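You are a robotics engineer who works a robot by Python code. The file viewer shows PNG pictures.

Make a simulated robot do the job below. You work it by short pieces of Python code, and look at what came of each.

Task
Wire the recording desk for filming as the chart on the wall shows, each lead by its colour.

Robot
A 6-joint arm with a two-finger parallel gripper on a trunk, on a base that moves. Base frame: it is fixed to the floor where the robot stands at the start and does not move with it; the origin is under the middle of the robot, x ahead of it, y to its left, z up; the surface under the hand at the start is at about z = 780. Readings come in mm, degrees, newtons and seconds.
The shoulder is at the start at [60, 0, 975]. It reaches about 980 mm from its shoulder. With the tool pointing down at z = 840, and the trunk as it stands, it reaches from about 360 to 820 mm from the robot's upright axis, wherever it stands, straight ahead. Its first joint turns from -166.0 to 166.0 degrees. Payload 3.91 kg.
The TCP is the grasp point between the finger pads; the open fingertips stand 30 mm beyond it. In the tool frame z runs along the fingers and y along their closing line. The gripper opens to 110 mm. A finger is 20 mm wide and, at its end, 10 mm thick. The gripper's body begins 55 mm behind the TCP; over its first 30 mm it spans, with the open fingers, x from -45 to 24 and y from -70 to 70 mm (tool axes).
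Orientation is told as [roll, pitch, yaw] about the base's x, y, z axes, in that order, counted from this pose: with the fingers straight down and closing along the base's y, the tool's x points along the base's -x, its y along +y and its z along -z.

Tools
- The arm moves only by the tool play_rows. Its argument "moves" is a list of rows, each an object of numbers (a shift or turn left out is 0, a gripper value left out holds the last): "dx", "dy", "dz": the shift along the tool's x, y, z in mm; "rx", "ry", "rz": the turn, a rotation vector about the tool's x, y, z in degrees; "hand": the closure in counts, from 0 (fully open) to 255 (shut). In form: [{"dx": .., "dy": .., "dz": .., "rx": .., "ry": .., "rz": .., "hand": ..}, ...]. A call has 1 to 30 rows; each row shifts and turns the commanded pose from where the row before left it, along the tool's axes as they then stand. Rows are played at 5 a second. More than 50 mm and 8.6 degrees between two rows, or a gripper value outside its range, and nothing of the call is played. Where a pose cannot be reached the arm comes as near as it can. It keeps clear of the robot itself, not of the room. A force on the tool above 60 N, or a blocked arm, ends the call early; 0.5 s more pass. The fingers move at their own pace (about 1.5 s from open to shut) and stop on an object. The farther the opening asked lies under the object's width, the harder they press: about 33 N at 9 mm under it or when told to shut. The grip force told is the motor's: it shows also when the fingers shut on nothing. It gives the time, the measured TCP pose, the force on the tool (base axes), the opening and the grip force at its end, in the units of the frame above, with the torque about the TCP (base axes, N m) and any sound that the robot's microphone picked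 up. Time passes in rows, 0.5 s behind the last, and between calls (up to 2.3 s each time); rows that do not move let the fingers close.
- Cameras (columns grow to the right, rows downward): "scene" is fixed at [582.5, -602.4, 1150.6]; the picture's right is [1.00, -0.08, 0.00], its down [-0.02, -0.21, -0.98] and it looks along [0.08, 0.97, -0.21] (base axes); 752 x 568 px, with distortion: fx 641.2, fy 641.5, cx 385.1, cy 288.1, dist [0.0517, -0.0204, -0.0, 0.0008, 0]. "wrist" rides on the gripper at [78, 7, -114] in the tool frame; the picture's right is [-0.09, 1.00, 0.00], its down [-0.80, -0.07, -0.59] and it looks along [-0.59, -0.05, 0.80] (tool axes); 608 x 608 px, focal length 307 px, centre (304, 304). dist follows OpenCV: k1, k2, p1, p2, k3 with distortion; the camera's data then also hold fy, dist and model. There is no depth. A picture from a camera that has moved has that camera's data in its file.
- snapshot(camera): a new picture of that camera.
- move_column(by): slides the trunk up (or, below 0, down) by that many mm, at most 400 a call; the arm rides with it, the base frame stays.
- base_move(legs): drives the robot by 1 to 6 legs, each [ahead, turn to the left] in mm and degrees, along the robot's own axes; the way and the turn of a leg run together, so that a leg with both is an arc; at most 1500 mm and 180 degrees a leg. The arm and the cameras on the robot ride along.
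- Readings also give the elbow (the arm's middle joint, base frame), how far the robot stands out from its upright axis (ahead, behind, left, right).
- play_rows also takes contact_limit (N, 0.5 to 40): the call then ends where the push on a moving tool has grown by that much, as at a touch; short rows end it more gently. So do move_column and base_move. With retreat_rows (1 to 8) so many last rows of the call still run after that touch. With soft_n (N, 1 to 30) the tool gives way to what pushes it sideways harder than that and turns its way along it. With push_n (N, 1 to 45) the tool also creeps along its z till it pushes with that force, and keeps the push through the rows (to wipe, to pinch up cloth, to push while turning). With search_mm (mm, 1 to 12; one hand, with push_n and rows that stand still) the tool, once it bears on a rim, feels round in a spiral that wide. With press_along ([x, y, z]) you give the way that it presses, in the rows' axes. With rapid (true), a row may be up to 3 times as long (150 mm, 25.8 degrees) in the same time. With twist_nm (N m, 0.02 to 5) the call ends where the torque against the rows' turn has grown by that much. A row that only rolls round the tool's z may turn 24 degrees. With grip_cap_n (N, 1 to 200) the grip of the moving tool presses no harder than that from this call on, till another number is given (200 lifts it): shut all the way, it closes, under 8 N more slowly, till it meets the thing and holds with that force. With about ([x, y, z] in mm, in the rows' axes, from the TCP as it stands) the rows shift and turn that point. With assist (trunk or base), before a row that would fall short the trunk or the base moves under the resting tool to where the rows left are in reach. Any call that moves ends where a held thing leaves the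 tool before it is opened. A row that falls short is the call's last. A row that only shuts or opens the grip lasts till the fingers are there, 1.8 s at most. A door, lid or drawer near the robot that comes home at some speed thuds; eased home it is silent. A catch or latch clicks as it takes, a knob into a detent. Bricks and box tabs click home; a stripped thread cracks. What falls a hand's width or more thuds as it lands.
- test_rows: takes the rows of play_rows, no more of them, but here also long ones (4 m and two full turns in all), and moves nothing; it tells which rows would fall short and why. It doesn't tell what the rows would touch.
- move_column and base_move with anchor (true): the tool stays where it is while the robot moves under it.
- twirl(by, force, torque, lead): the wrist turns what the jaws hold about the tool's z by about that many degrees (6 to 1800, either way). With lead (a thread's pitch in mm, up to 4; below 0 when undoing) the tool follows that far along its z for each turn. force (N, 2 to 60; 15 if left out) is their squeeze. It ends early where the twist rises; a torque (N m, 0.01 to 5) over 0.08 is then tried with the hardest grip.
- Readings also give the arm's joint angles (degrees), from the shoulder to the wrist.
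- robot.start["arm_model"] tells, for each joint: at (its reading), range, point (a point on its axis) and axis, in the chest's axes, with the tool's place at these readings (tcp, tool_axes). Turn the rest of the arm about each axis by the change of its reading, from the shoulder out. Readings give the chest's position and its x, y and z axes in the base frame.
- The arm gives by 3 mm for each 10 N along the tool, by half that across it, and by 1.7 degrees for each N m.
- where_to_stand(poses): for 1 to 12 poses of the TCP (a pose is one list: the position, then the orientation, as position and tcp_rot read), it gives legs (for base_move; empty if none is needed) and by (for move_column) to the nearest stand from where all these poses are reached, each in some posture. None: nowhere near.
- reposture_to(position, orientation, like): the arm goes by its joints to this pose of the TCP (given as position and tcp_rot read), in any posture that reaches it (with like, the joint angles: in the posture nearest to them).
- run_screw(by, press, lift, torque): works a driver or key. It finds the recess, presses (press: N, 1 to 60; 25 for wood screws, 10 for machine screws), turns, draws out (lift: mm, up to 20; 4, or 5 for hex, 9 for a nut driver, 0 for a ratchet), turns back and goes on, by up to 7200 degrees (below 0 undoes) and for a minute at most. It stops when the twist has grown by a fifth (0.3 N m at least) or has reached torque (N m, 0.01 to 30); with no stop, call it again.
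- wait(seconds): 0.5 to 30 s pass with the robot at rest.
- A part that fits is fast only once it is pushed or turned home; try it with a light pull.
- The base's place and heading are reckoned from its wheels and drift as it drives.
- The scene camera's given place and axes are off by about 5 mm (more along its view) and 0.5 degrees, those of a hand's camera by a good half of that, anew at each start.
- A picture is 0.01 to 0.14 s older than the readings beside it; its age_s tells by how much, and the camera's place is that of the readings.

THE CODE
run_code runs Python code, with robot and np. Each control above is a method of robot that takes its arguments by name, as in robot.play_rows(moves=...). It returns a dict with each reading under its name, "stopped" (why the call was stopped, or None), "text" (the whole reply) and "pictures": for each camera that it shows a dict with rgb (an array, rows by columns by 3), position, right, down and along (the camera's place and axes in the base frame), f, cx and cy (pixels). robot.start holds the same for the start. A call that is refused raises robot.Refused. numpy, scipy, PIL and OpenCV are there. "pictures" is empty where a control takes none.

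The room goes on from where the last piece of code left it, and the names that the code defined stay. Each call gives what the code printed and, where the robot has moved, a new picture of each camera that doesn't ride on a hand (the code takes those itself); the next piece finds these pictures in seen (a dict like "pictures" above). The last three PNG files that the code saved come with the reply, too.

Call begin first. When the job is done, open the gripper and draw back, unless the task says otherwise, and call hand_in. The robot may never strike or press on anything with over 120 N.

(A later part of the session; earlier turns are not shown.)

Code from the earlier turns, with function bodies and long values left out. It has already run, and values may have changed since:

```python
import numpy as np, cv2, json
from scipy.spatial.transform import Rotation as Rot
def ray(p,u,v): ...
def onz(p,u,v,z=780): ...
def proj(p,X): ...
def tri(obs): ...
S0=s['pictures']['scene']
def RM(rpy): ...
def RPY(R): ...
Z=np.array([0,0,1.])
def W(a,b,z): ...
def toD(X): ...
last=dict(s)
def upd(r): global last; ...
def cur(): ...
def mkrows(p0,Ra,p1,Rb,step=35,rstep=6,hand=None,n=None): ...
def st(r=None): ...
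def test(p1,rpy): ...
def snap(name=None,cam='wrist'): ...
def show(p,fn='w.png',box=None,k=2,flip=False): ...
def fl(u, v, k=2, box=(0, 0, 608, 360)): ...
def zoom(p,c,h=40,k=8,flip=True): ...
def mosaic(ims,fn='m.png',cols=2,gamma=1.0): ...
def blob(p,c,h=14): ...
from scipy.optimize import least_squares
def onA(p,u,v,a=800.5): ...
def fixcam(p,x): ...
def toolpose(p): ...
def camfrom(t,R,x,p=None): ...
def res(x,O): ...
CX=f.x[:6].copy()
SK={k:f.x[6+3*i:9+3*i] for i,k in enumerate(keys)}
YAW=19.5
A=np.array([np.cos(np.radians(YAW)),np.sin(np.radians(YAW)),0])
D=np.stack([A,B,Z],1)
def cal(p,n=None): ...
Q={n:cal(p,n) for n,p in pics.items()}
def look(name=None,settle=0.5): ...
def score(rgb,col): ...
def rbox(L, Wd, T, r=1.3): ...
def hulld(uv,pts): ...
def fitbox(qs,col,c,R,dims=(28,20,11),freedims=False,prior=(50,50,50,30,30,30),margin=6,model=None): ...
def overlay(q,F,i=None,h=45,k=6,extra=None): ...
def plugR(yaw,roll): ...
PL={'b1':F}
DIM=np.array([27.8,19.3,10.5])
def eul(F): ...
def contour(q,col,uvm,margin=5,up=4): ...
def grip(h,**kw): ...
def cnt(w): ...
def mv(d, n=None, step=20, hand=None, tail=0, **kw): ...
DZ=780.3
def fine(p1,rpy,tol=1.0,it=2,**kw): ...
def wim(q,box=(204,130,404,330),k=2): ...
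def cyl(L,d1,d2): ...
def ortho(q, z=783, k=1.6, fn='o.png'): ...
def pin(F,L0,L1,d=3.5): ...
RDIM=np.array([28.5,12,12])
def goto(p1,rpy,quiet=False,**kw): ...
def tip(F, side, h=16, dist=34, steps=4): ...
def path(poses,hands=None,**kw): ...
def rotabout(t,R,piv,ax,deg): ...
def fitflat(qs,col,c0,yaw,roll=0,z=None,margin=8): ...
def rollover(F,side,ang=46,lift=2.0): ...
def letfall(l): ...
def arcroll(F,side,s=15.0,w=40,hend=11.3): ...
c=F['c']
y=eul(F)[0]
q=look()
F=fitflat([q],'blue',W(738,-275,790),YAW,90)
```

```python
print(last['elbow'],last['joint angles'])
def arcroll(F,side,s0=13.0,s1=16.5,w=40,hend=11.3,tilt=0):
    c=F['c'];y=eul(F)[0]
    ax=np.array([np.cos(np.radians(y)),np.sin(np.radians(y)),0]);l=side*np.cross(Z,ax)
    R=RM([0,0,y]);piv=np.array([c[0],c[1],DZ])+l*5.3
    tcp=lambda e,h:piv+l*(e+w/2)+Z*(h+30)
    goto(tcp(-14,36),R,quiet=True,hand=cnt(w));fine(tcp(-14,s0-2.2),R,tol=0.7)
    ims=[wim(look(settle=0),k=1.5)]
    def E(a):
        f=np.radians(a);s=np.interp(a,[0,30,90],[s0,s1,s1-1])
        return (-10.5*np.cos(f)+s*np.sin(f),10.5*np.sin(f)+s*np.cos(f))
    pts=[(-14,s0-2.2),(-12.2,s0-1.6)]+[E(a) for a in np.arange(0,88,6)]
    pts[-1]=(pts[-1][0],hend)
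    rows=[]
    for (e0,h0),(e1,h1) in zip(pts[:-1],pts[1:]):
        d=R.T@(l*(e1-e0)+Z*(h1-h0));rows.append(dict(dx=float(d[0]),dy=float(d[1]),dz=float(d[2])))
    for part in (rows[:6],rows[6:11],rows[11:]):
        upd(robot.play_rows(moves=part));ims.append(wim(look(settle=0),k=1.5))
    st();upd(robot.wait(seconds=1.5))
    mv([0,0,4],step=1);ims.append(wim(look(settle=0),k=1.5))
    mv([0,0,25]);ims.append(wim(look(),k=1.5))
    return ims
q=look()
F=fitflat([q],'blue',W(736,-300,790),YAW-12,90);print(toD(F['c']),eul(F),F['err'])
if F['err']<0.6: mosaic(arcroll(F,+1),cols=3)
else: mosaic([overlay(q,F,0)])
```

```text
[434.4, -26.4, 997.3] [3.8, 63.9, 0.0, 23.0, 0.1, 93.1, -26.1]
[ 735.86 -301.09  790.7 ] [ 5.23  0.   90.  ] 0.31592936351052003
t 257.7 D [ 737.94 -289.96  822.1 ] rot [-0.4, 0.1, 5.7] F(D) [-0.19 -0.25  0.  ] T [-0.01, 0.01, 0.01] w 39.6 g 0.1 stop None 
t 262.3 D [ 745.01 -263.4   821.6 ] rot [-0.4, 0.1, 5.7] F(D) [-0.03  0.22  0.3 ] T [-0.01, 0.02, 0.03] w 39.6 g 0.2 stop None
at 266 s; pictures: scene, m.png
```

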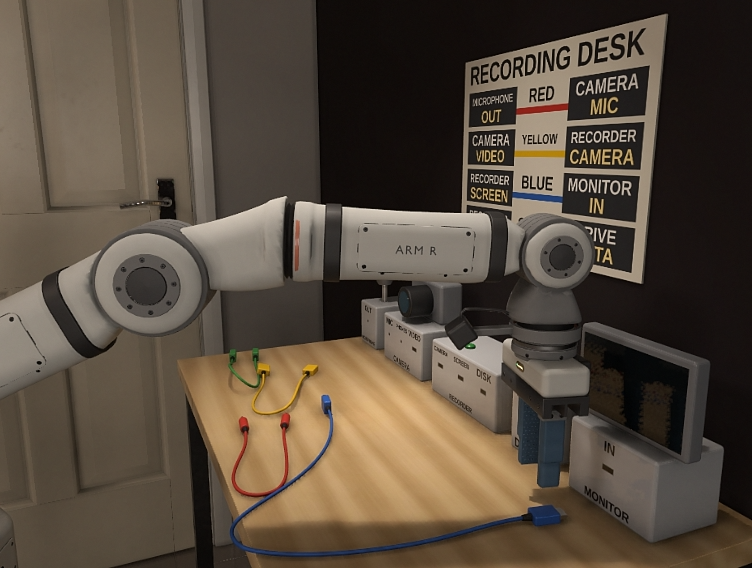

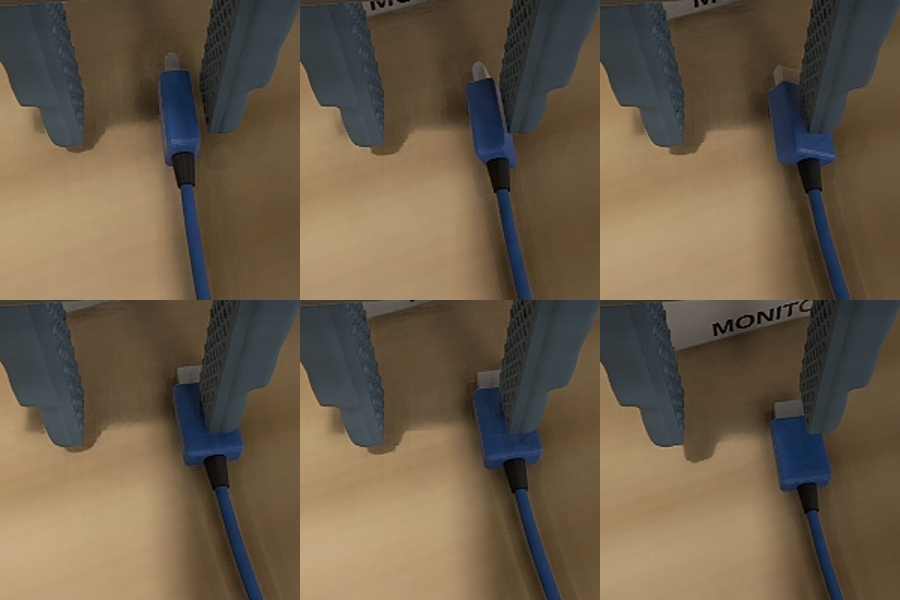

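```python
def faceview(q,b0,z0=830,hw=40,hz=(770,870),k=8,a=805.3):
    bs=np.arange(b0+hw,b0-hw,-1/k);zs=np.arange(hz[1],hz[0],-1/k)
    bb,zz=np.meshgrid(bs,zs);X=np.stack([np.full_like(bb,a),bb,zz],-1).reshape(-1,3)@D.T
    uv=proj(q,X).reshape(bb.shape+(2,)).astype(np.float32)
    arr=cv2.remap(q['rgb'],uv[...,0],uv[...,1],cv2.INTER_CUBIC)
    return arr,bs,zs
for n,k in (('c10','mon'),('rec1','rscr'),('c7','rdisk'),('cam1','video')):
    arr,bs,zs=faceview(Q[n],toD(SK[k])[1],hw=14)
    x=arr.astype(float);g=x.mean(2);mid=slice(80,144)
    prof=g[:,mid].mean(1);sat=((x[...,0]-x[...,2])/(x.sum(2)+1))[:,mid].mean(1)
    sel=(zs>824)&(zs<838);bg=np.percentile(prof[sel],85);m=sel&(prof<(bg+prof[sel].min())/2)
    row=g[m].mean(0);mb=row<(np.percentile(row,85)+row.min())/2
    lo=zs<786;i=np.argmin(prof[lo])
    print(k,'slot z',zs[m].min(),zs[m].max(),'b',bs[mb].min(),bs[mb].max(),'foot dark line z',zs[lo][i])
TH=18.0
def grasp_pose(F,th=TH,xf=10.0,h=0.5):
    c=F['c'];y=eul(F)[0];ax=np.array([np.cos(np.radians(y)),np.sin(np.radians(y)),0])
    R=RM([0,-th,y]);s_,c_=np.sin(np.radians(th)),np.cos(np.radians(th))
    tipc=np.array([c[0],c[1],DZ])+ax*(xf-10*c_)+Z*(h+10*s_)
    return tipc-30*R[:,2],R
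goto(W(735,-285,850),[0,-TH,5],quiet=True,hand=cnt(42));q=look()
F=fitflat([q],'blue',W(739,-286,786),5,0);print(toD(F['c']),eul(F),F['err'])
t,R=grasp_pose(F)
fine(t+[0,0,4],R);q=look()
F=fitflat([q],'blue',F['c'],5,0);print(toD(F['c']),eul(F),F['err'])
mosaic([overlay(q,F,0),wim(q)])
```

```text
mon slot z 828.375 833.75 b -306.2358638700251 -291.1108638700251 foot dark line z 784.125
rscr slot z 828.125 833.75 b -11.144343175802174 3.855656824197826 foot dark line z 784.0
rdisk slot z 828.25 833.75 b -70.28535293890798 -57.16035293890797 foot dark line z 783.875
video slot z 828.0 833.625 b 138.8575918127469 153.9825918127469 foot dark line z 784.0
[ 738.89 -284.44  786.2 ] [7.73 0.   0.  ] 0.5292371838116026
t 269.9 D [ 730.35 -282.92  815.7 ] rot [-0.2, -18.0, 7.8] F(D) [-0.06  0.13  0.6 ] T [0.0, 0.02, -0.02] w 41.8 g 0.1 stop None 
[ 739.26 -284.13  786.2 ] [7.89 0.   0.  ] 0.3738691465835871
at 270 s; pictures: scene, m.png
```

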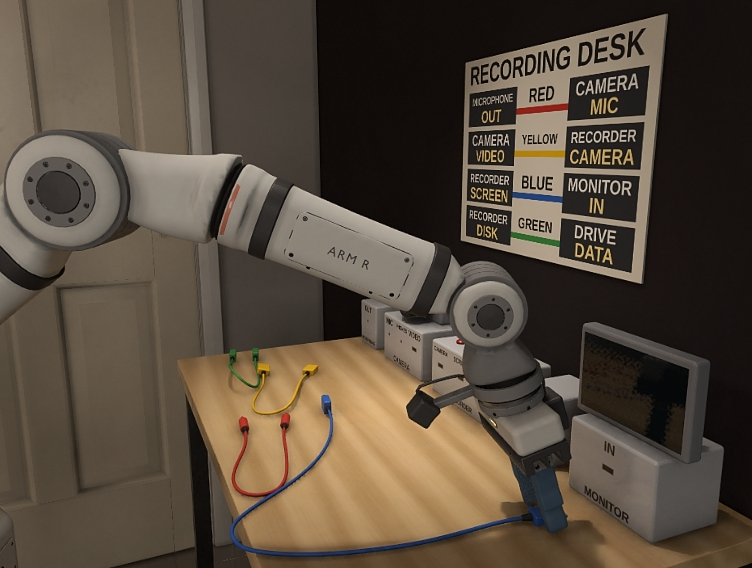

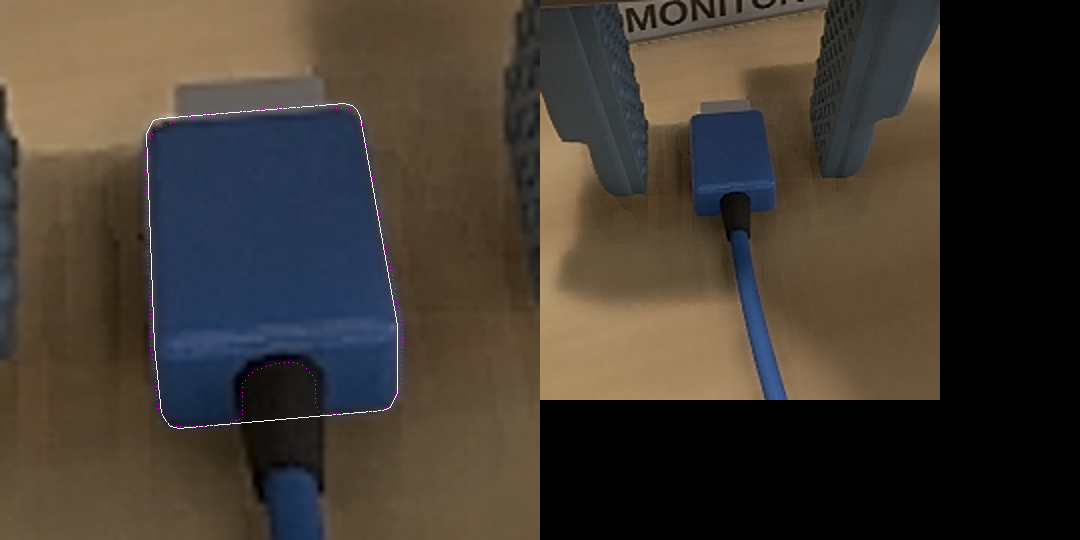

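```python
t,R=grasp_pose(F)
fine(t+[0,0,3],R,tol=0.7)
mv([0,0,-6],n=10,contact_limit=2.5);st();mv([0,0,0.5])
grip(255,grip_cap_n=200);st();qg=look()
mv([0,0,20]);qh=look();st()
QT=camfrom(np.zeros(3),np.eye(3),CX)
def inhand(q,col,c,R,prior=(3,2,0.5,2,2,2)):
    qt=dict(QT);qt['rgb']=q['rgb']
    red=col=='red';model=cyl if red else rbox;dims=RDIM if red else DIM
    M=model(*dims);x=np.zeros(6)
    def pts(x):
        Rr=R@Rot.from_rotvec(np.radians(x[3:])).as_matrix();cc=c+R@x[:3];return M@Rr.T+cc,Rr,cc
    for it in range(2):
        cs=contour(qt,col,proj(qt,pts(x)[0]),6)
        def res(x):
            d=hulld(proj(qt,pts(x)[0]),cs)/0.6
            d=np.sign(d)*np.sqrt(np.log1p(d*d))*0.25
            return np.concatenate([d,x/np.array(prior)])
        x=least_squares(res,x).x
    P,Rr,cc=pts(x)
    return dict(c=cc,R=Rr,P=P,cs=[cs],x=x,qt=qt,err=np.median(abs(hulld(proj(qt,P),cs))))
def nominal(qg,F):
    c=F['c'].copy();c[2]=DZ+5.6
    ct=qg['R'].T@(c-qg['tcp']);ct[1]=0
    y=RPY(qg['R'])[2]
    return ct,qg['R'].T@plugR(y,0)
def blade(H,L=9.0,w=14,t=4.5,L0=13.9): return np.array([[x,y*w/2,z*t/2] for x in(L0,L0+L) for y in(-1,1) for z in(-1,1)])@H['R'].T+H['c']
ct,Rt=nominal(qg,F);print(ct)
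H0=inhand(qg,'blue',ct,Rt);H=inhand(qh,'blue',ct,Rt);print(H0['x'],H['x'],H['c'],H['err'])
mosaic([overlay(h['qt'],h,0,extra=[blade(h)]) for h in(H0,H)])
```

```text
t 271.7 D [ 731.65 -282.85  815.6 ] rot [-0.2, -17.9, 8.3] F(D) [0.46 0.69 0.7 ] T [-0.01, -0.02, -0.02] w 41.8 g 0.0 stop None 
t 274.2 D [ 731.26 -283.04  812.3 ] rot [-0.1, -17.9, 8.3] F(D) [-0.34  0.23  1.6 ] T [0.0, 0.02, 0.01] w 41.8 g 0.0 stop stopped in row 10: the force on the tool changed by as much as was asked; the commanded pose now lies on the row's line, as far along as the tool got 
t 275.8 D [ 731.42 -283.2   812.5 ] rot [0.1, -18.4, 8.1] F(D) [-0.54 -0.02  0.4 ] T [0.0, -0.02, 0.04] w 18.8 g 32.4 stop None 
t 277.5 D [ 731.44 -282.25  832.1 ] rot [0.2, -18.4, 8.1] F(D) [-0.92  0.11  0.1 ] T [0.01, 0.01, -0.02] w 18.8 g 32.9 stop None 
[ 1.09  0.   27.54]
[ 0.53 -0.39  0.16  0.34 -0.46 -0.14] [ 0.63 -0.38  0.15  0.15 -0.01 -1.13] [ 0.44 -0.38 27.6 ] 6.04012579881887
at 277 s; pictures: scene, m.png
```

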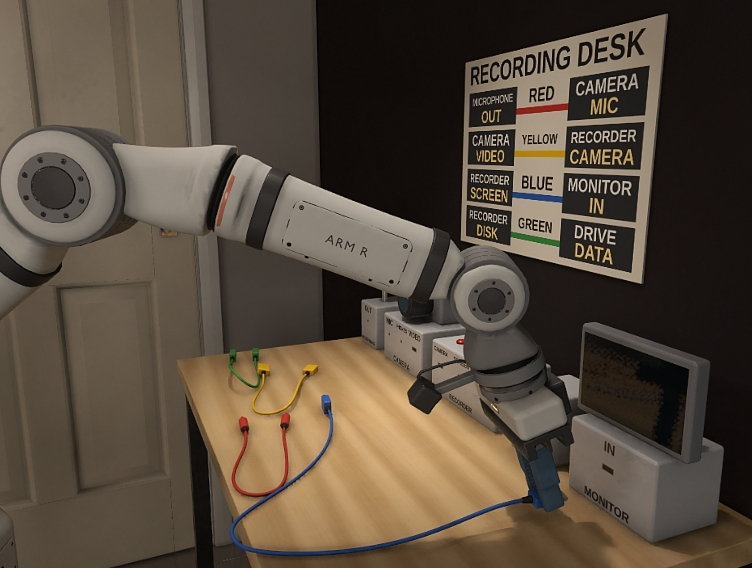

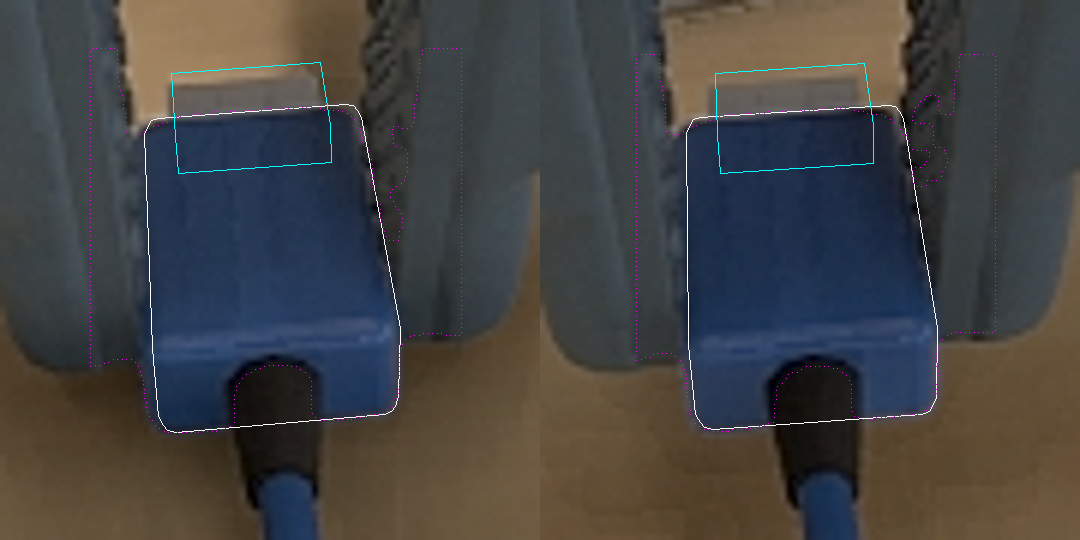

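```python
_score=score
def score(rgb,col):
    if col=='blue':
        x=rgb.astype(float)+1;return (x[...,2]-x[...,1])/(x.sum(-1)+15)-0.085
    return _score(rgb,col)
H=inhand(qh,'blue',ct,Rt,prior=(3,0.5,0.5,1,1.5,0.5));print(H['x'],H['c'],H['err'])
FA=805.3;BL=9.0
def target(H,k,gap,db=0,dz=0,tiplen=None):
    # tool pose with the plug's tip `gap` mm before the face
    tl=tiplen or (13.9+BL)
    R=plugR(YAW,0)@H['R'].T
    d=toD(SK[k]);cw=W(FA-gap-tl,d[1]+db,d[2]+dz)
    return cw-R@H['c'],R
def sockcheck(q,H,k,tl=None):
    uv=proj(q,SK[k])[0];rnd=k in('out','mic')
    tl=tl or (13.9+BL)
    tipw=toD(q['tcp']+q['R']@(H['c']+H['R'][:,0]*tl))
    b=blob(q,uv,7 if rnd else 9)
    if b is None: print('no blob; tip',tipw);return None
    X=toD(onA(q,*b[0],FA));print('seen socket',X,b[2],'map',toD(SK[k]),'tip',tipw,'tip-socket',tipw-X)
    return tipw-X
t,R=target(H,'mon',30);goto(t+[0,0,0],R,step=10)
t,R=target(H,'mon',12);fine(t,R,tol=0.8);q=look()
e=sockcheck(q,H,'mon')
H2=inhand(q,'blue',H['c'],H['R'],prior=(3,0.5,0.5,1,1.5,0.5));print(H2['x'])
mosaic([overlay(H2['qt'],H2,0,h=60,k=6,extra=[blade(H2)])],cols=1)
```

```text
[ 0.8   0.1  -0.1  -0.06  1.81  0.1 ] [ 0.36  0.1  27.89] 0.3946931280775061
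t 278.6 D [ 742.34 -299.69  856.6 ] rot [0.0, -19.8, 19.3] F(D) [0.38 0.18 0.1 ] T [0.02, 0.0, 0.0] w 18.8 g 32.8 stop None 
t 280.5 D [ 759.93 -299.45  857.2 ] rot [0.3, -20.5, 19.1] F(D) [-0.34  0.23  0.1 ] T [-0.02, -0.01, -0.03] w 18.8 g 33.5 stop None 
no blob; tip [ 792.01 -298.39  830.6 ]
[-0.06 -0.04  0.11  0.03  0.69  0.01]
at 281 s; pictures: scene, m.png
```

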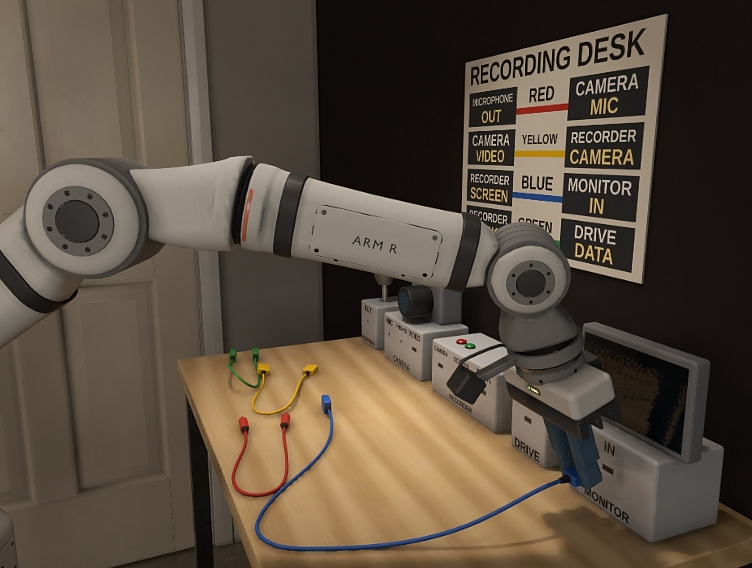

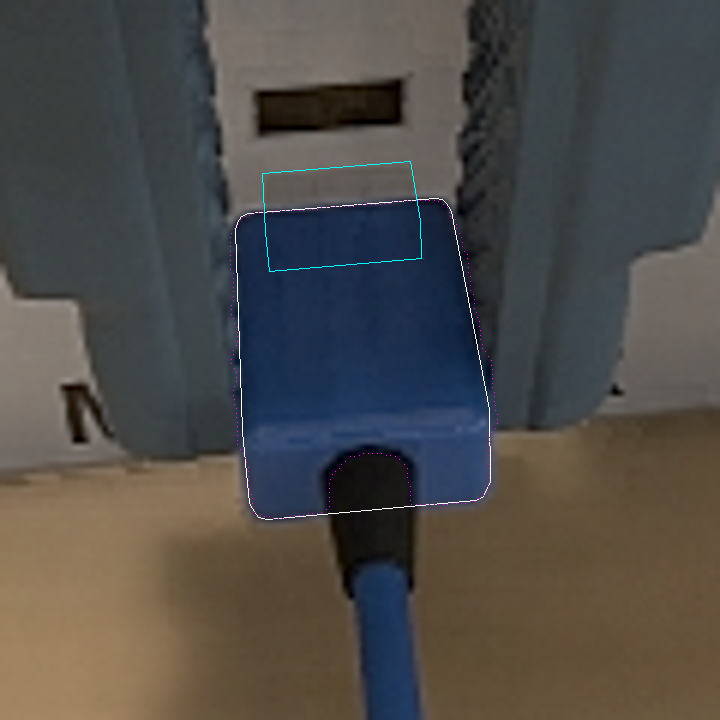

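```python
def slot(q,k):
    d=toD(SK[k]);rnd=k in('out','mic')
    hw=4.6 if rnd else 9.6
    arr,bs,zs=faceview(q,d[1],hw=hw,hz=(d[2]-(4.6 if rnd else 5),d[2]+(4.6 if rnd else 5.5)),k=10,a=FA)
    g=arr.astype(float).mean(2);bg=np.percentile(g,80 if not rnd else 70);lo=np.percentile(g,8)
    m=(g<(bg+lo)/2).astype(np.uint8);n,lab,stt,cen=cv2.connectedComponentsWithStats(m)
    i=lab[g.shape[0]//2,g.shape[1]//2] or 1+np.argmax(stt[1:,4])
    return np.array([FA,np.interp(cen[i,0],np.arange(len(bs)),bs),np.interp(cen[i,1],np.arange(len(zs)),zs)]),stt[i,2:4]/10
def sockcheck(q,H,k,tl=None):
    tl=tl or (13.9+BL)
    tipw=toD(q['tcp']+q['R']@(H['c']+H['R'][:,0]*tl))
    X,sz=slot(q,k);print('seen socket',X,sz,'map',toD(SK[k]),'tip-socket',tipw-X)
    return tipw-X
H=inhand(qh,'blue',ct,Rt,prior=(3,0.5,0.3,0.3,0.3,0.3));print(H['x'],H['c'],H['err'])
t,R=target(H,'mon',12);fine(t,R,tol=0.8);q=look()
e=sockcheck(q,H,'mon')
mv(W(0,-e[1],-e[2]));q=look();e=sockcheck(q,H,'mon')
def tipD(H,tl=None):
    t,R=toolpose(snap());return toD(t+R@(H['c']+H['R'][:,0]*(tl or 13.9+BL)))
r=mv(A*24,n=24,contact_limit=4);st();print(r['text']);print('tip',tipD(H))
q=look();mosaic([wim(q,(244,200,364,320),6)],cols=1)
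```

```text
[ 0.94  0.09 -0.04 -0.01  0.07  0.04] [ 0.21  0.09 27.88] 0.6420836649540291
t 282.7 D [ 761.37 -298.68  855.7 ] rot [0.4, -18.4, 19.6] F(D) [ 0.24 -0.51  0.7 ] T [0.03, -0.04, 0.02] w 18.8 g 32.9 stop None 
seen socket [ 805.3  -298.95  831.61] [15.3  5.8] map [ 805.38 -298.74  830.98] tip-socket [-11.22   1.02  -1.7 ]
seen socket [ 805.3  -298.4   831.46] [15.4  5.9] map [ 805.38 -298.74  830.98] tip-socket [-11.36  -0.03  -0.03]
t 288.1 D [ 774.44 -298.32  857.1 ] rot [0.4, -18.3, 19.6] F(D) [ 0.16  0.16 -1.2 ] T [-0.01, 0.01, -0.01] w 18.8 g 33.0 stop stopped in row 17: the force on the tool changed by as much as was asked; the commanded pose now lies on the row's line, as far along as the tool got 
time_s: 288.1
position: [829.6, -22.7, 857.1]
tcp_rot: [0.4, -18.3, 19.6]
wrist_force: [0.1, 0.2, -1.2]
ft_torque: [-0.01, 0.01, -0.01]
width: 18.8
grip_force: 33.0
joint angles: [3.7, 52.5, 0.0, 45.9, 8.3, 65.1, -25.7]
elbow: [400.3, -21.7, 1066.3]
joints allow a turn about the tool's z of: [190.0, -140.0]
trunk travel left (down, up): [-280.0, 330.0]
robot x, y, heading: [0.0, -0.6, 0.0]
stands out: [859.0, 260.0, 263.0, 263.0]
chest position: [0.9, 0.8, 855.9]
chest axes: [[1.0, 0.0, -0.0004], [0.0, 1.0, 0.0], [0.0004, 0.0, 1.0]]
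stopped in row 17: the force on the tool changed by as much as was asked; the commanded pose now lies on the row's line, as far along as the tool got
tip [ 806.9  -297.9   829.81]
at 289 s; pictures: scene, m.png
```

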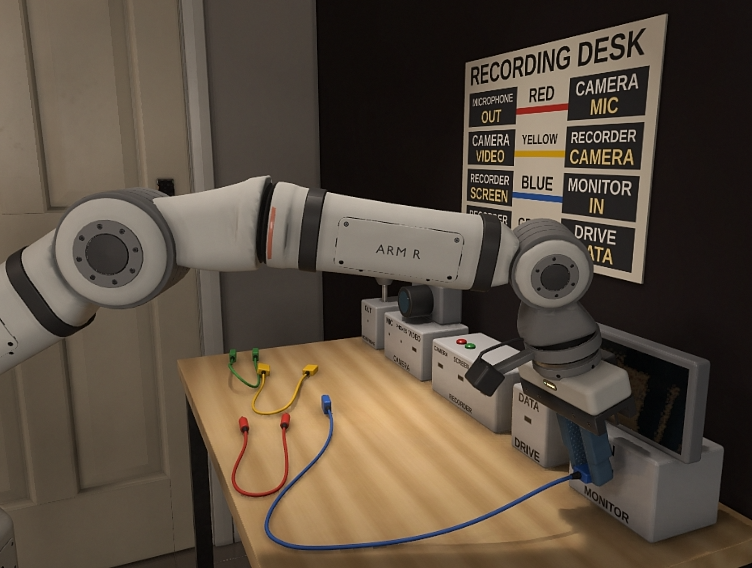

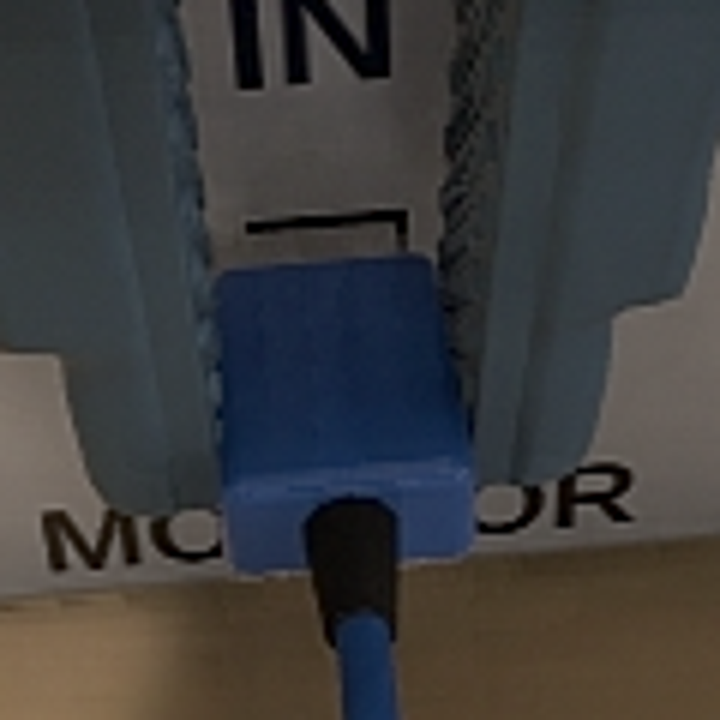

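```python
Z6=lambda q:wim(q,(254,220,354,320),5)
mv(W(-1.0,-0.5,0.7));ims=[Z6(look())];print('tip',tipD(H))
r=mv(A*10,n=14,contact_limit=7);st();print('tip',tipD(H));ims.append(Z6(look()));st()
mosaic(ims)
```

```text
tip [ 806.09 -299.13  831.84]
t 292.2 D [ 779.7  -299.34  858.3 ] rot [0.3, -17.8, 19.6] F(D) [-1.12  1.03 -1.8 ] T [0.01, 0.08, 0.05] w 18.8 g 33.1 stop stopped in row 10: the force on the tool changed by as much as was asked; the commanded pose now lies on the row's line, as far along as the tool got 
tip [ 810.17 -298.89  831.39]
t 292.7 D [ 779.61 -299.31  858.2 ] rot [0.0, -18.0, 19.6] F(D) [-1.69 -0.57 -2.  ] T [-0.02, 0.07, 0.03] w 18.8 g 32.7 stop None
at 293 s; pictures: scene, m.png
```

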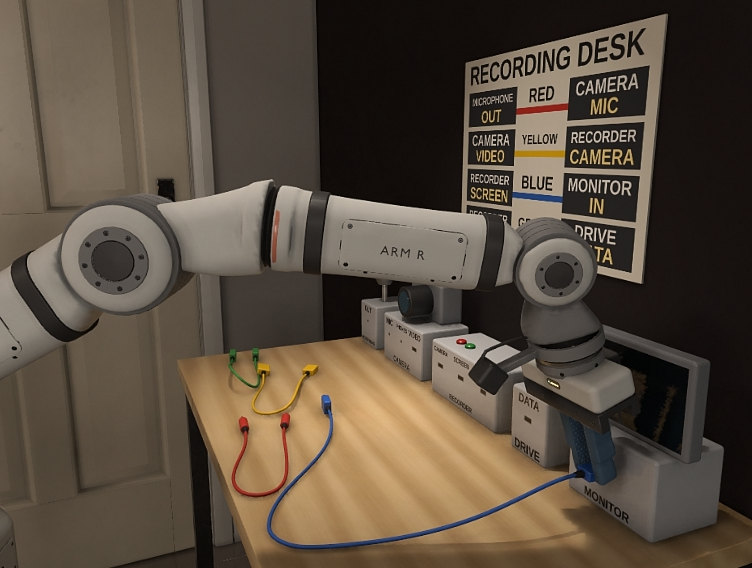

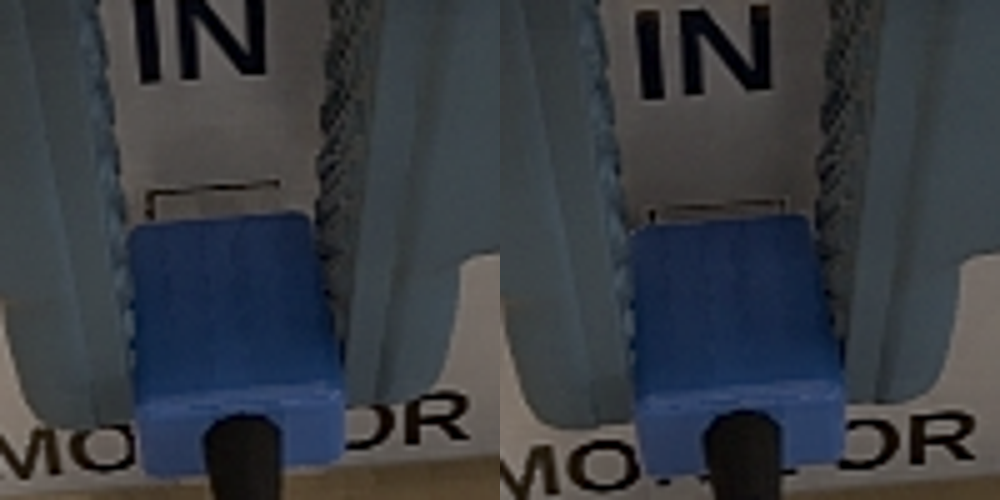

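```python
for i in range(8):
    r=mv(A*1.0,n=1,contact_limit=15,tail=0)
    print(i,'tip',tipD(H),'F',toD(r['wrist_force']),r['tcp_rot'],r['stopped'],[l for l in r['text'].split('\n') if 'sound' in l or 'click' in l])
    if r['stopped'] or toD(r['wrist_force'])[0]<-14: break
q=look();mosaic([Z6(q)],cols=1)
```

```text
0 tip [ 810.67 -298.19  831.14] F [-3.39  1.2  -2.8 ] [0.2, -17.8, 19.7] None []
1 tip [ 810.64 -298.15  831.13] F [-4.61  0.15 -2.2 ] [0.2, -17.8, 19.6] None []
2 tip [ 810.71 -298.18  831.15] F [-6.9   1.49 -2.  ] [0.2, -17.6, 19.6] None []
3 tip [ 811.51 -299.18  830.79] F [-8.28  0.28 -3.5 ] [0.2, -17.3, 19.6] None []
4 tip [ 812.7  -298.96  830.53] F [-11.01   0.08  -4.  ] [0.3, -17.2, 19.6] None []
5 tip [ 813.68 -299.12  830.75] F [-8.49  1.2  -3.8 ] [0.3, -17.3, 19.6] None []
6 tip [ 814.08 -299.13  830.76] F [-8.61  1.46 -3.4 ] [0.3, -17.3, 19.6] None []
7 tip [ 815.13 -299.52  830.54] F [-9.66  0.88 -3.5 ] [0.3, -17.3, 19.6] None []
at 297 s; pictures: scene, m.png
```

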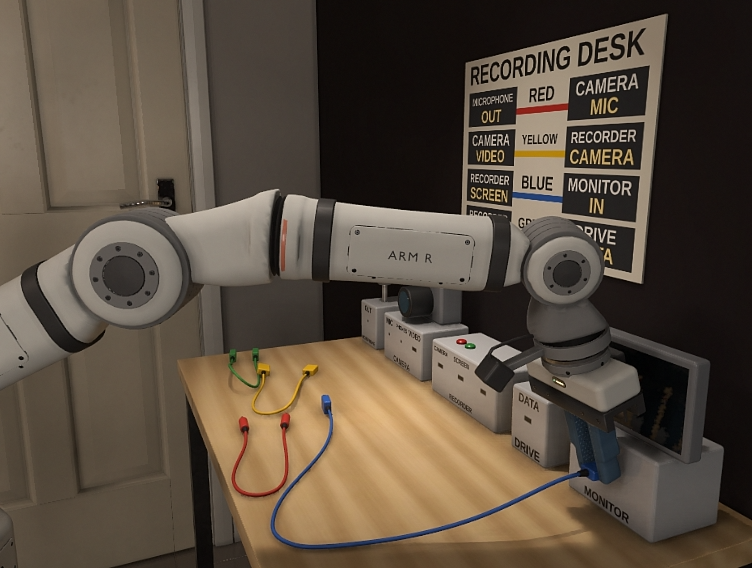

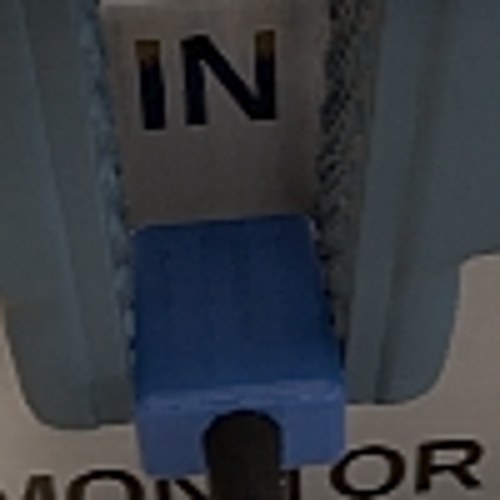

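```python
def shift(im0,im1,box):
    g=lambda im:cv2.cvtColor(im[box[1]:box[3],box[0]:box[2]],cv2.COLOR_RGB2GRAY).astype(np.float32)
    a,b=g(im0),g(im1);w=np.eye(2,3,dtype=np.float32)
    try: cc,w=cv2.findTransformECC(a,b,w,cv2.MOTION_TRANSLATION,(3,100,1e-5),None,3)
    except Exception as ex: return None
    return w[:,2],round(cc,3)
MB=(640,440,730,550)
print(shift(S0['rgb'],snap(cam='scene')['rgb'],MB))
for i in range(5):
    r=mv(A*1.0,n=1,contact_limit=15)
    print(i,'tip',tipD(H),'F',toD(r['wrist_force']),r['tcp_rot'],r['stopped'],[l for l in r['text'].split('\n') if 'sound' in l or 'click' in l],shift(S0['rgb'],snap(cam='scene')['rgb'],MB))
    if r['stopped'] or toD(r['wrist_force'])[0]<-16: break
q=look();mosaic([Z6(q)],cols=1)
```

```text
(array([0.21, 0.86], dtype=float32), 0.91)
0 tip [ 815.24 -299.66  830.47] F [-13.99   1.24  -3.9 ] [0.2, -17.1, 19.6] None [] (array([0.21, 0.88], dtype=float32), 0.909)
1 tip [ 815.29 -299.16  830.48] F [-17.23   1.97  -3.3 ] [0.2, -17.0, 19.6] None [] (array([0.17, 0.9 ], dtype=float32), 0.909)
at 299 s; pictures: scene, m.png
```

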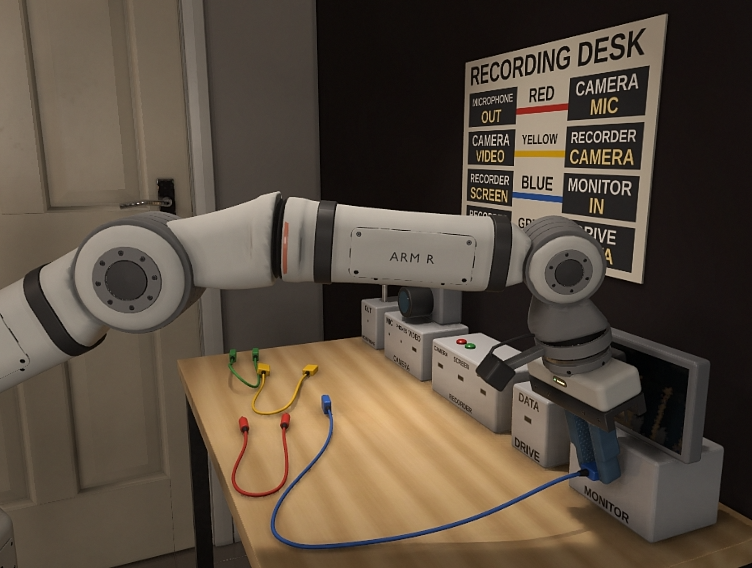

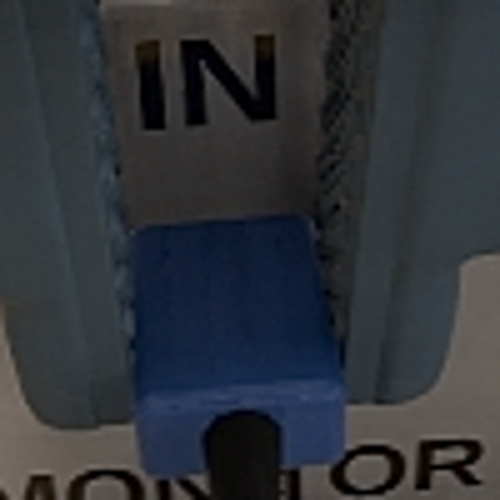

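```python
def FD(): 
    r=upd(robot.wait(seconds=0.6));return toD(r['wrist_force'])
def unload(target=(0,0,0),it=3):
    for i in range(it):
        f=FD()-np.array(target)
        if np.abs(f).max()<1.0: break
        mv(W(*(f*np.array([0.24,0.17,0.3]))),n=2)
    print('F',FD())
unload();print('tip',tipD(H))
unload((2.5,0,0));print('tip under pull',tipD(H))
unload()
grip(cnt(34));st()
mv(W(-12,0,25),step=8);q=look('in1')
goto(W(775,-290,880),[0,-3,YAW],step=10,quiet=True) if False else None
mosaic([wim(q,(234,150,374,320),4)],cols=1)
```

```text
F [-0.23 -0.34 -0.2 ]
tip [ 814.86 -299.21  830.74]
F [3.91 0.84 0.1 ]
tip under pull [ 815.3  -299.67  830.33]
F [-0.72  0.36  0.2 ]
t 310.2 D [ 784.78 -299.97  857.4 ] rot [0.2, -18.2, 19.7] F(D) [ 0.06 -0.13 -0.1 ] T [-0.01, 0.0, -0.04] w 33.9 g 0.0 stop None
at 312 s; pictures: scene, m.png
```

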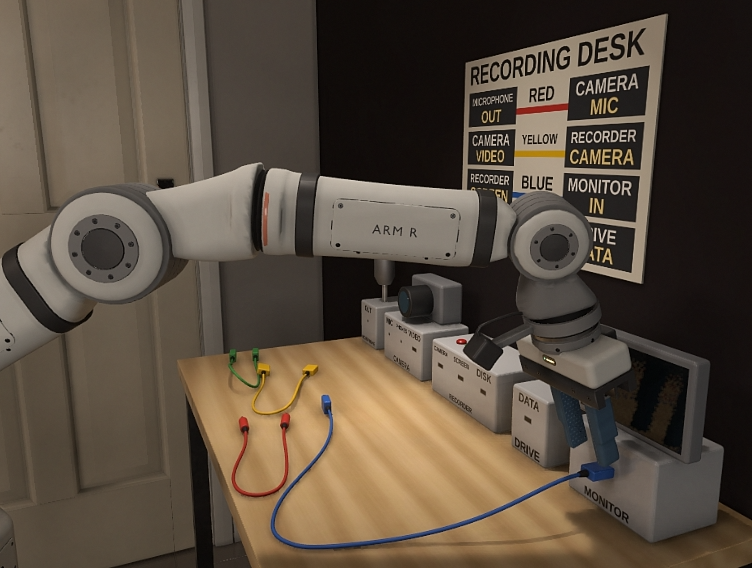

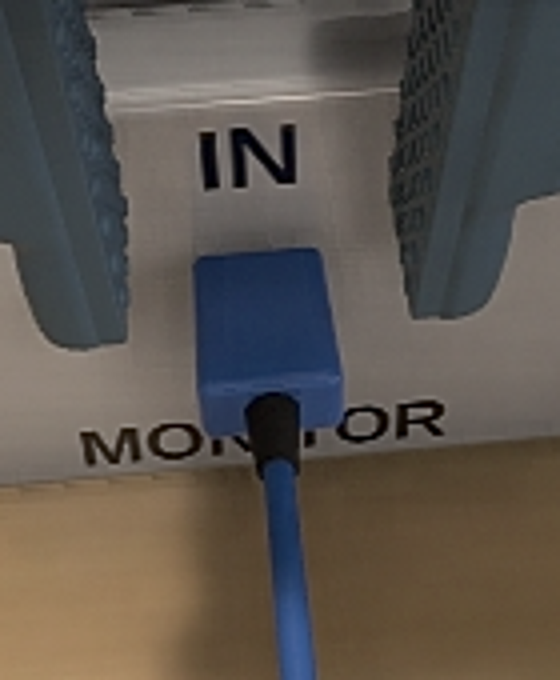

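```python
mv(W(-40,0,10));grip(0)
goto(W(715,-230,900),[0,-25,YAW-55],quiet=True);q=look('in2')
F=fitbox([Q['in1'],Q['in2']],'blue',W(791,-298.7,831),plugR(YAW,0),DIM);print(toD(F['c']),eul(F),F['err'])
ims=[overlay(Q['in2'],F,1,h=40,k=7)]
goto(W(630,60,900),[0,0,90],quiet=True,hand=cnt(40))
goto(W(620,78,850),[0,0,95],quiet=True);q=look()
F=fitflat([q],'blue',W(622,77,790),97,90);print(toD(F['c']),eul(F),F['err'])
mosaic(ims+[overlay(q,F,0)]);ortho(snap(cam='scene'))
```

```text
[ 789.8  -299.21  833.29] [19.36  6.85 -0.38] 0.21963473108354492
[626.71  73.43 790.7 ] [97.75  0.   90.  ] 0.6307816548945198
at 323 s; pictures: scene, m.png, o.png
```

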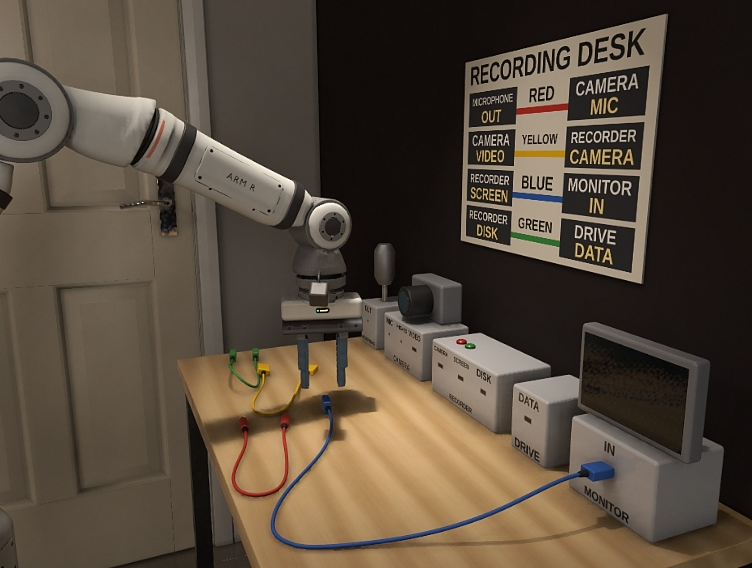

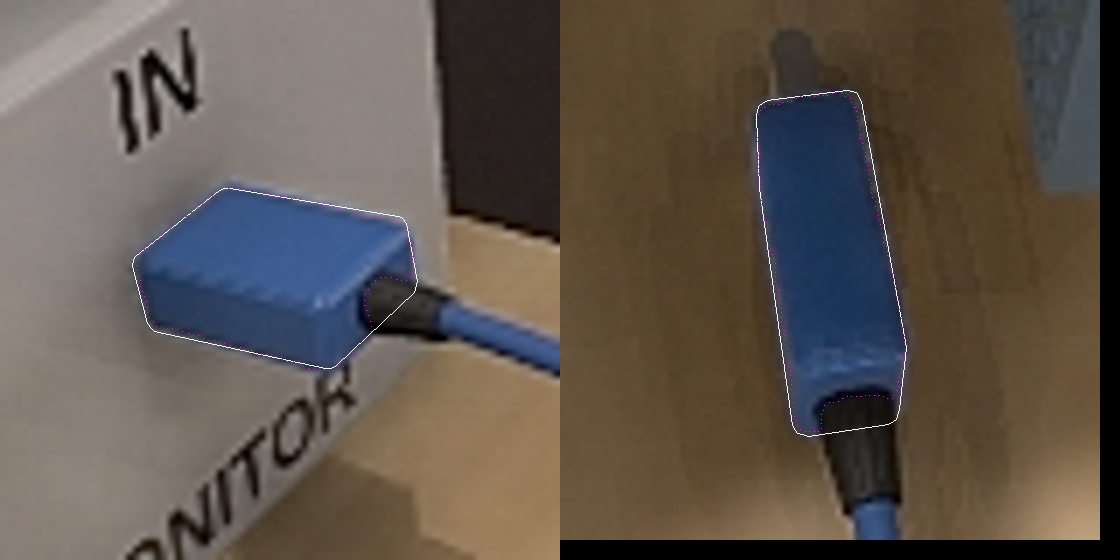

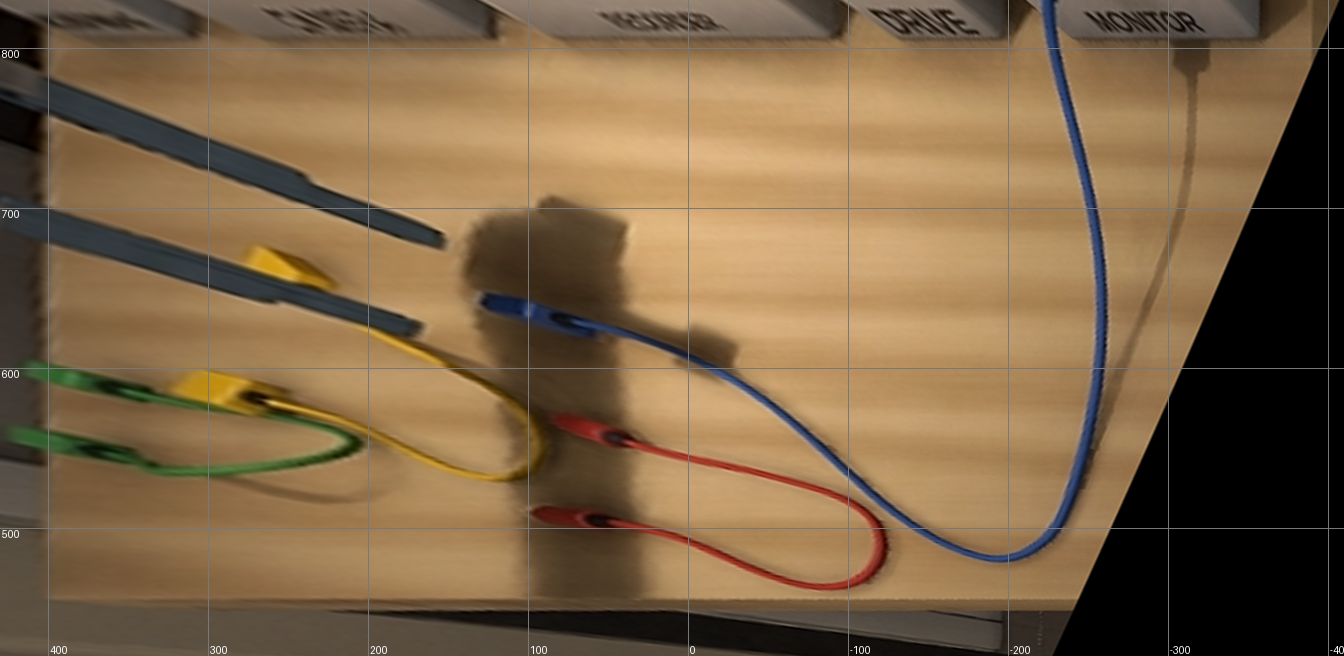

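```python
BTH=0.055
def score(rgb,col):
    if col=='blue':
        x=rgb.astype(float)+1;return (x[...,2]-x[...,1])/(x.sum(-1)+15)-BTH
    return _score(rgb,col)
F=fitflat([q],'blue',F['c'],97,90);print(toD(F['c']),eul(F),F['err'])
mosaic(arcroll(F,-1),cols=3)
```

```text
[626.67  73.56 790.7 ] [98.53  0.   90.  ] 0.2808993767360448
t 325.8 D [638.01  70.15 820.3 ] rot [0.1, 0.3, 98.9] F(D) [ 0.28 -0.42  0.1 ] T [-0.01, 0.02, -0.01] w 40.5 g 0.0 stop None 
t 330.1 D [664.13  66.63 820.6 ] rot [0.2, 0.3, 98.8] F(D) [ 0.21  0.88 -0.7 ] T [-0.01, -0.02, -0.02] w 40.5 g 0.0 stop None
at 334 s; pictures: scene, m.png
```

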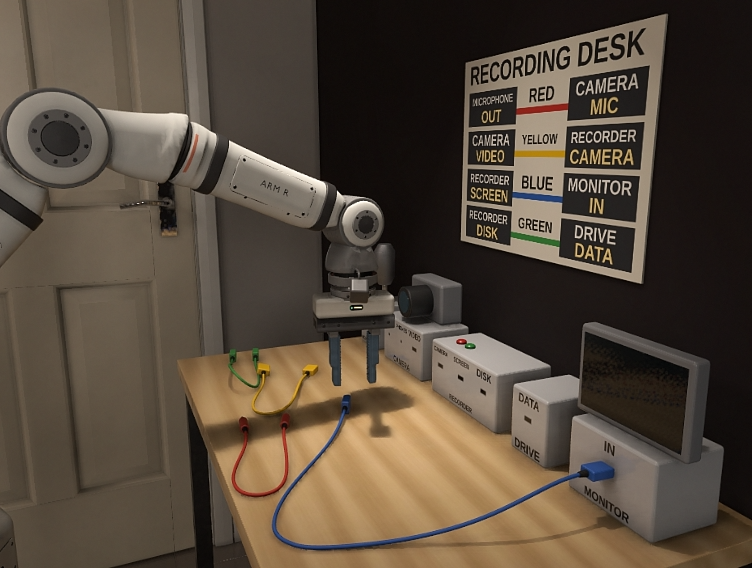

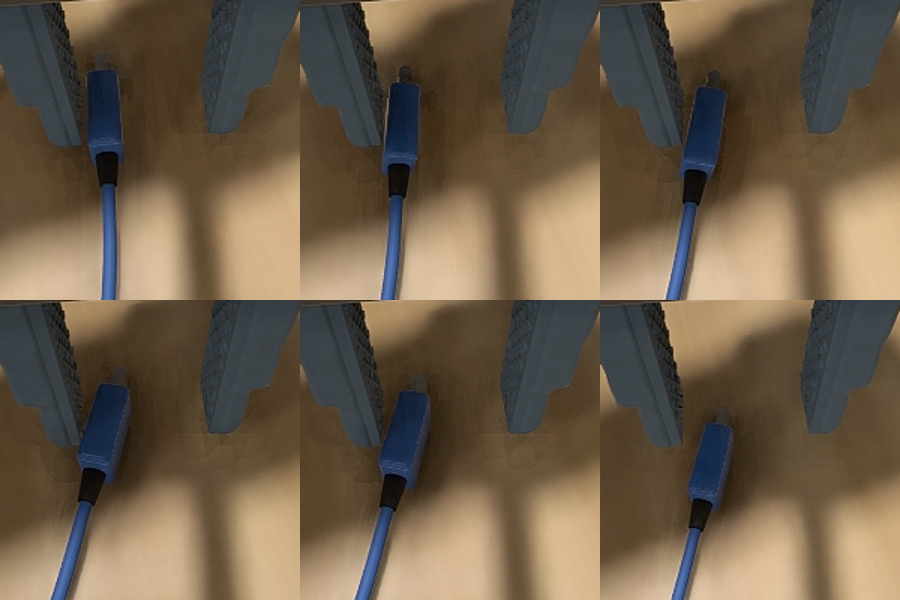

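```python
q=look()
F=fitflat([q],'blue',W(653,66,790),85,90);print(toD(F['c']),eul(F),F['err'])
if F['err']<0.6: mosaic(arcroll(F,+1),cols=3)
else: mosaic([overlay(q,F,0)])
```

```text
[652.2  62.9 790.7] [83.15  0.   90.  ] 0.31513660930011156
t 336.6 D [641.95  67.8  821.2 ] rot [0.1, 0.0, 83.2] F(D) [-0.21  0.6   0.2 ] T [-0.03, -0.01, 0.01] w 40.5 g 0.1 stop None 
t 340.9 D [617.79  81.66 821.2 ] rot [0.1, -0.1, 83.2] F(D) [-0.19 -0.25 -1.4 ] T [0.0, -0.03, 0.01] w 40.5 g 0.1 stop None
at 345 s; pictures: scene, m.png
```

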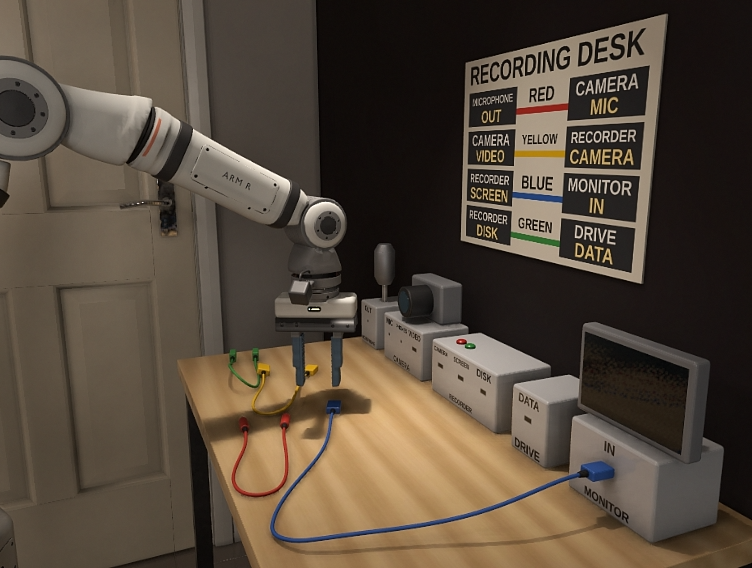

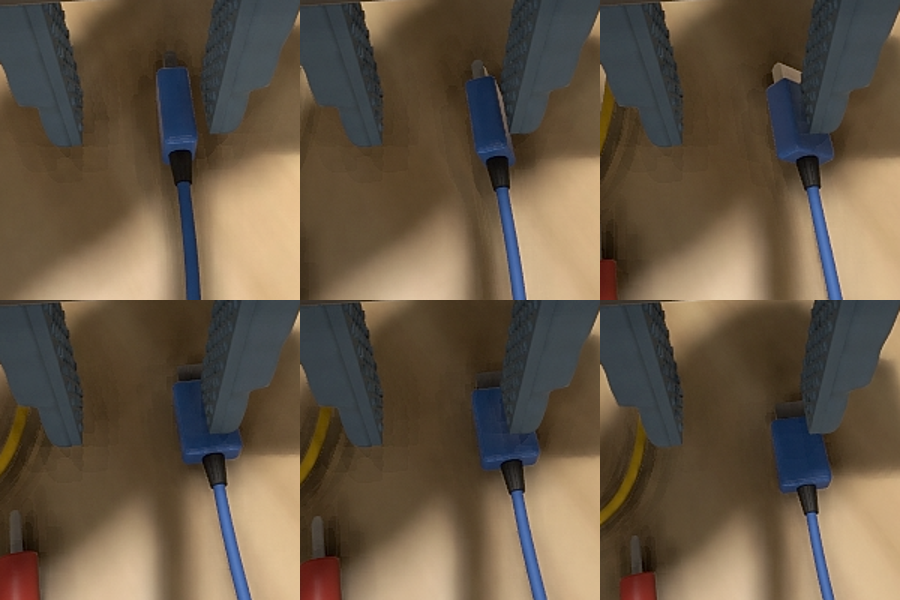

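```python
BL=10.0
def pick(col,c0,yaw0,w=42,th=TH,xf=10.0):
    global BTH
    BTH=0.055
    F=dict(c=np.array(c0,float),R=plugR(yaw0,0))
    t,R=grasp_pose(F,th,xf);goto(t+[0,0,35],R,quiet=True,hand=cnt(w));q=look()
    F=fitflat([q],col,c0,yaw0,0);print('far',toD(F['c']),eul(F),F['err'])
    if F['err']>0.8: mosaic([overlay(q,F,0),wim(q)]);return None
    t,R=grasp_pose(F,th,xf);fine(t+[0,0,14],R);q=look()
    F=fitflat([q],col,F['c'],eul(F)[0],0);print('near',toD(F['c']),eul(F),F['err'])
    ims=[overlay(q,F,0,k=4)]
    if F['err']>0.8: mosaic(ims+[wim(q)]);return None
    t,R=grasp_pose(F,th,xf);fine(t+[0,0,3],R,tol=0.8)
    mv([0,0,-6],n=10,contact_limit=2.5);st();mv([0,0,0.5])
    grip(255,grip_cap_n=200);st();qg=look()
    mv([0,0,15]);qh=look();BTH=0.085
    ct,Rt=nominal(qg,F)
    if col=='red': ct=ct+qg['R'].T@Z*0.7
    H=inhand(qh,col,ct,Rt,prior=(3,0.5,0.3,0.3,0.3,0.3));print('in hand',H['x'],H['c'],H['err'])
    H['col']=col
    ims+=[overlay(H['qt'],H,0,k=4,extra=[blade(H,BL) if col!='red' else pin(H,14.2,27.2)]),wim(qh,k=1.8)]
    mosaic(ims,cols=3)
    return H
H=pick('blue',W(638,70,786),85)
```

```text
far [634.72  71.35 786.2 ] [84.63  0.    0.  ] 0.1710844337949311
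t 348.8 D [631.97  63.27 826.7 ] rot [0.2, -18.2, 84.9] F(D) [-0.17 -0.47  0.4 ] T [-0.01, -0.01, 0.0] w 41.5 g 0.0 stop None 
near [636.12  72.02 786.2 ] [84.51  0.    0.  ] 0.24362106648591464
t 350.8 D [633.26  63.03 816.6 ] rot [0.2, -18.2, 84.3] F(D) [-0.3  -0.85 -0.9 ] T [0.0, -0.04, 0.0] w 41.5 g 0.0 stop None 
t 353.2 D [632.95  63.35 811.2 ] rot [0.2, -18.1, 84.4] F(D) [0.52 0.88 0.3 ] T [-0.01, -0.06, 0.03] w 41.5 g 0.2 stop stopped in row 9: the force on the tool changed by as much as was asked; the commanded pose now lies on the row's line, as far along as the tool got 
t 354.7 D [633.23  63.25 811.2 ] rot [0.2, -18.2, 84.4] F(D) [ 1.44 -1.04  0.5 ] T [-0.02, -0.01, 0.01] w 19.1 g 33.3 stop None 
in hand [ 0.09  0.11 -0.08  0.01  0.07 -0.  ] [-0.89  0.11 27.1 ] 0.7756762995825284
at 356 s; pictures: scene, m.png
```

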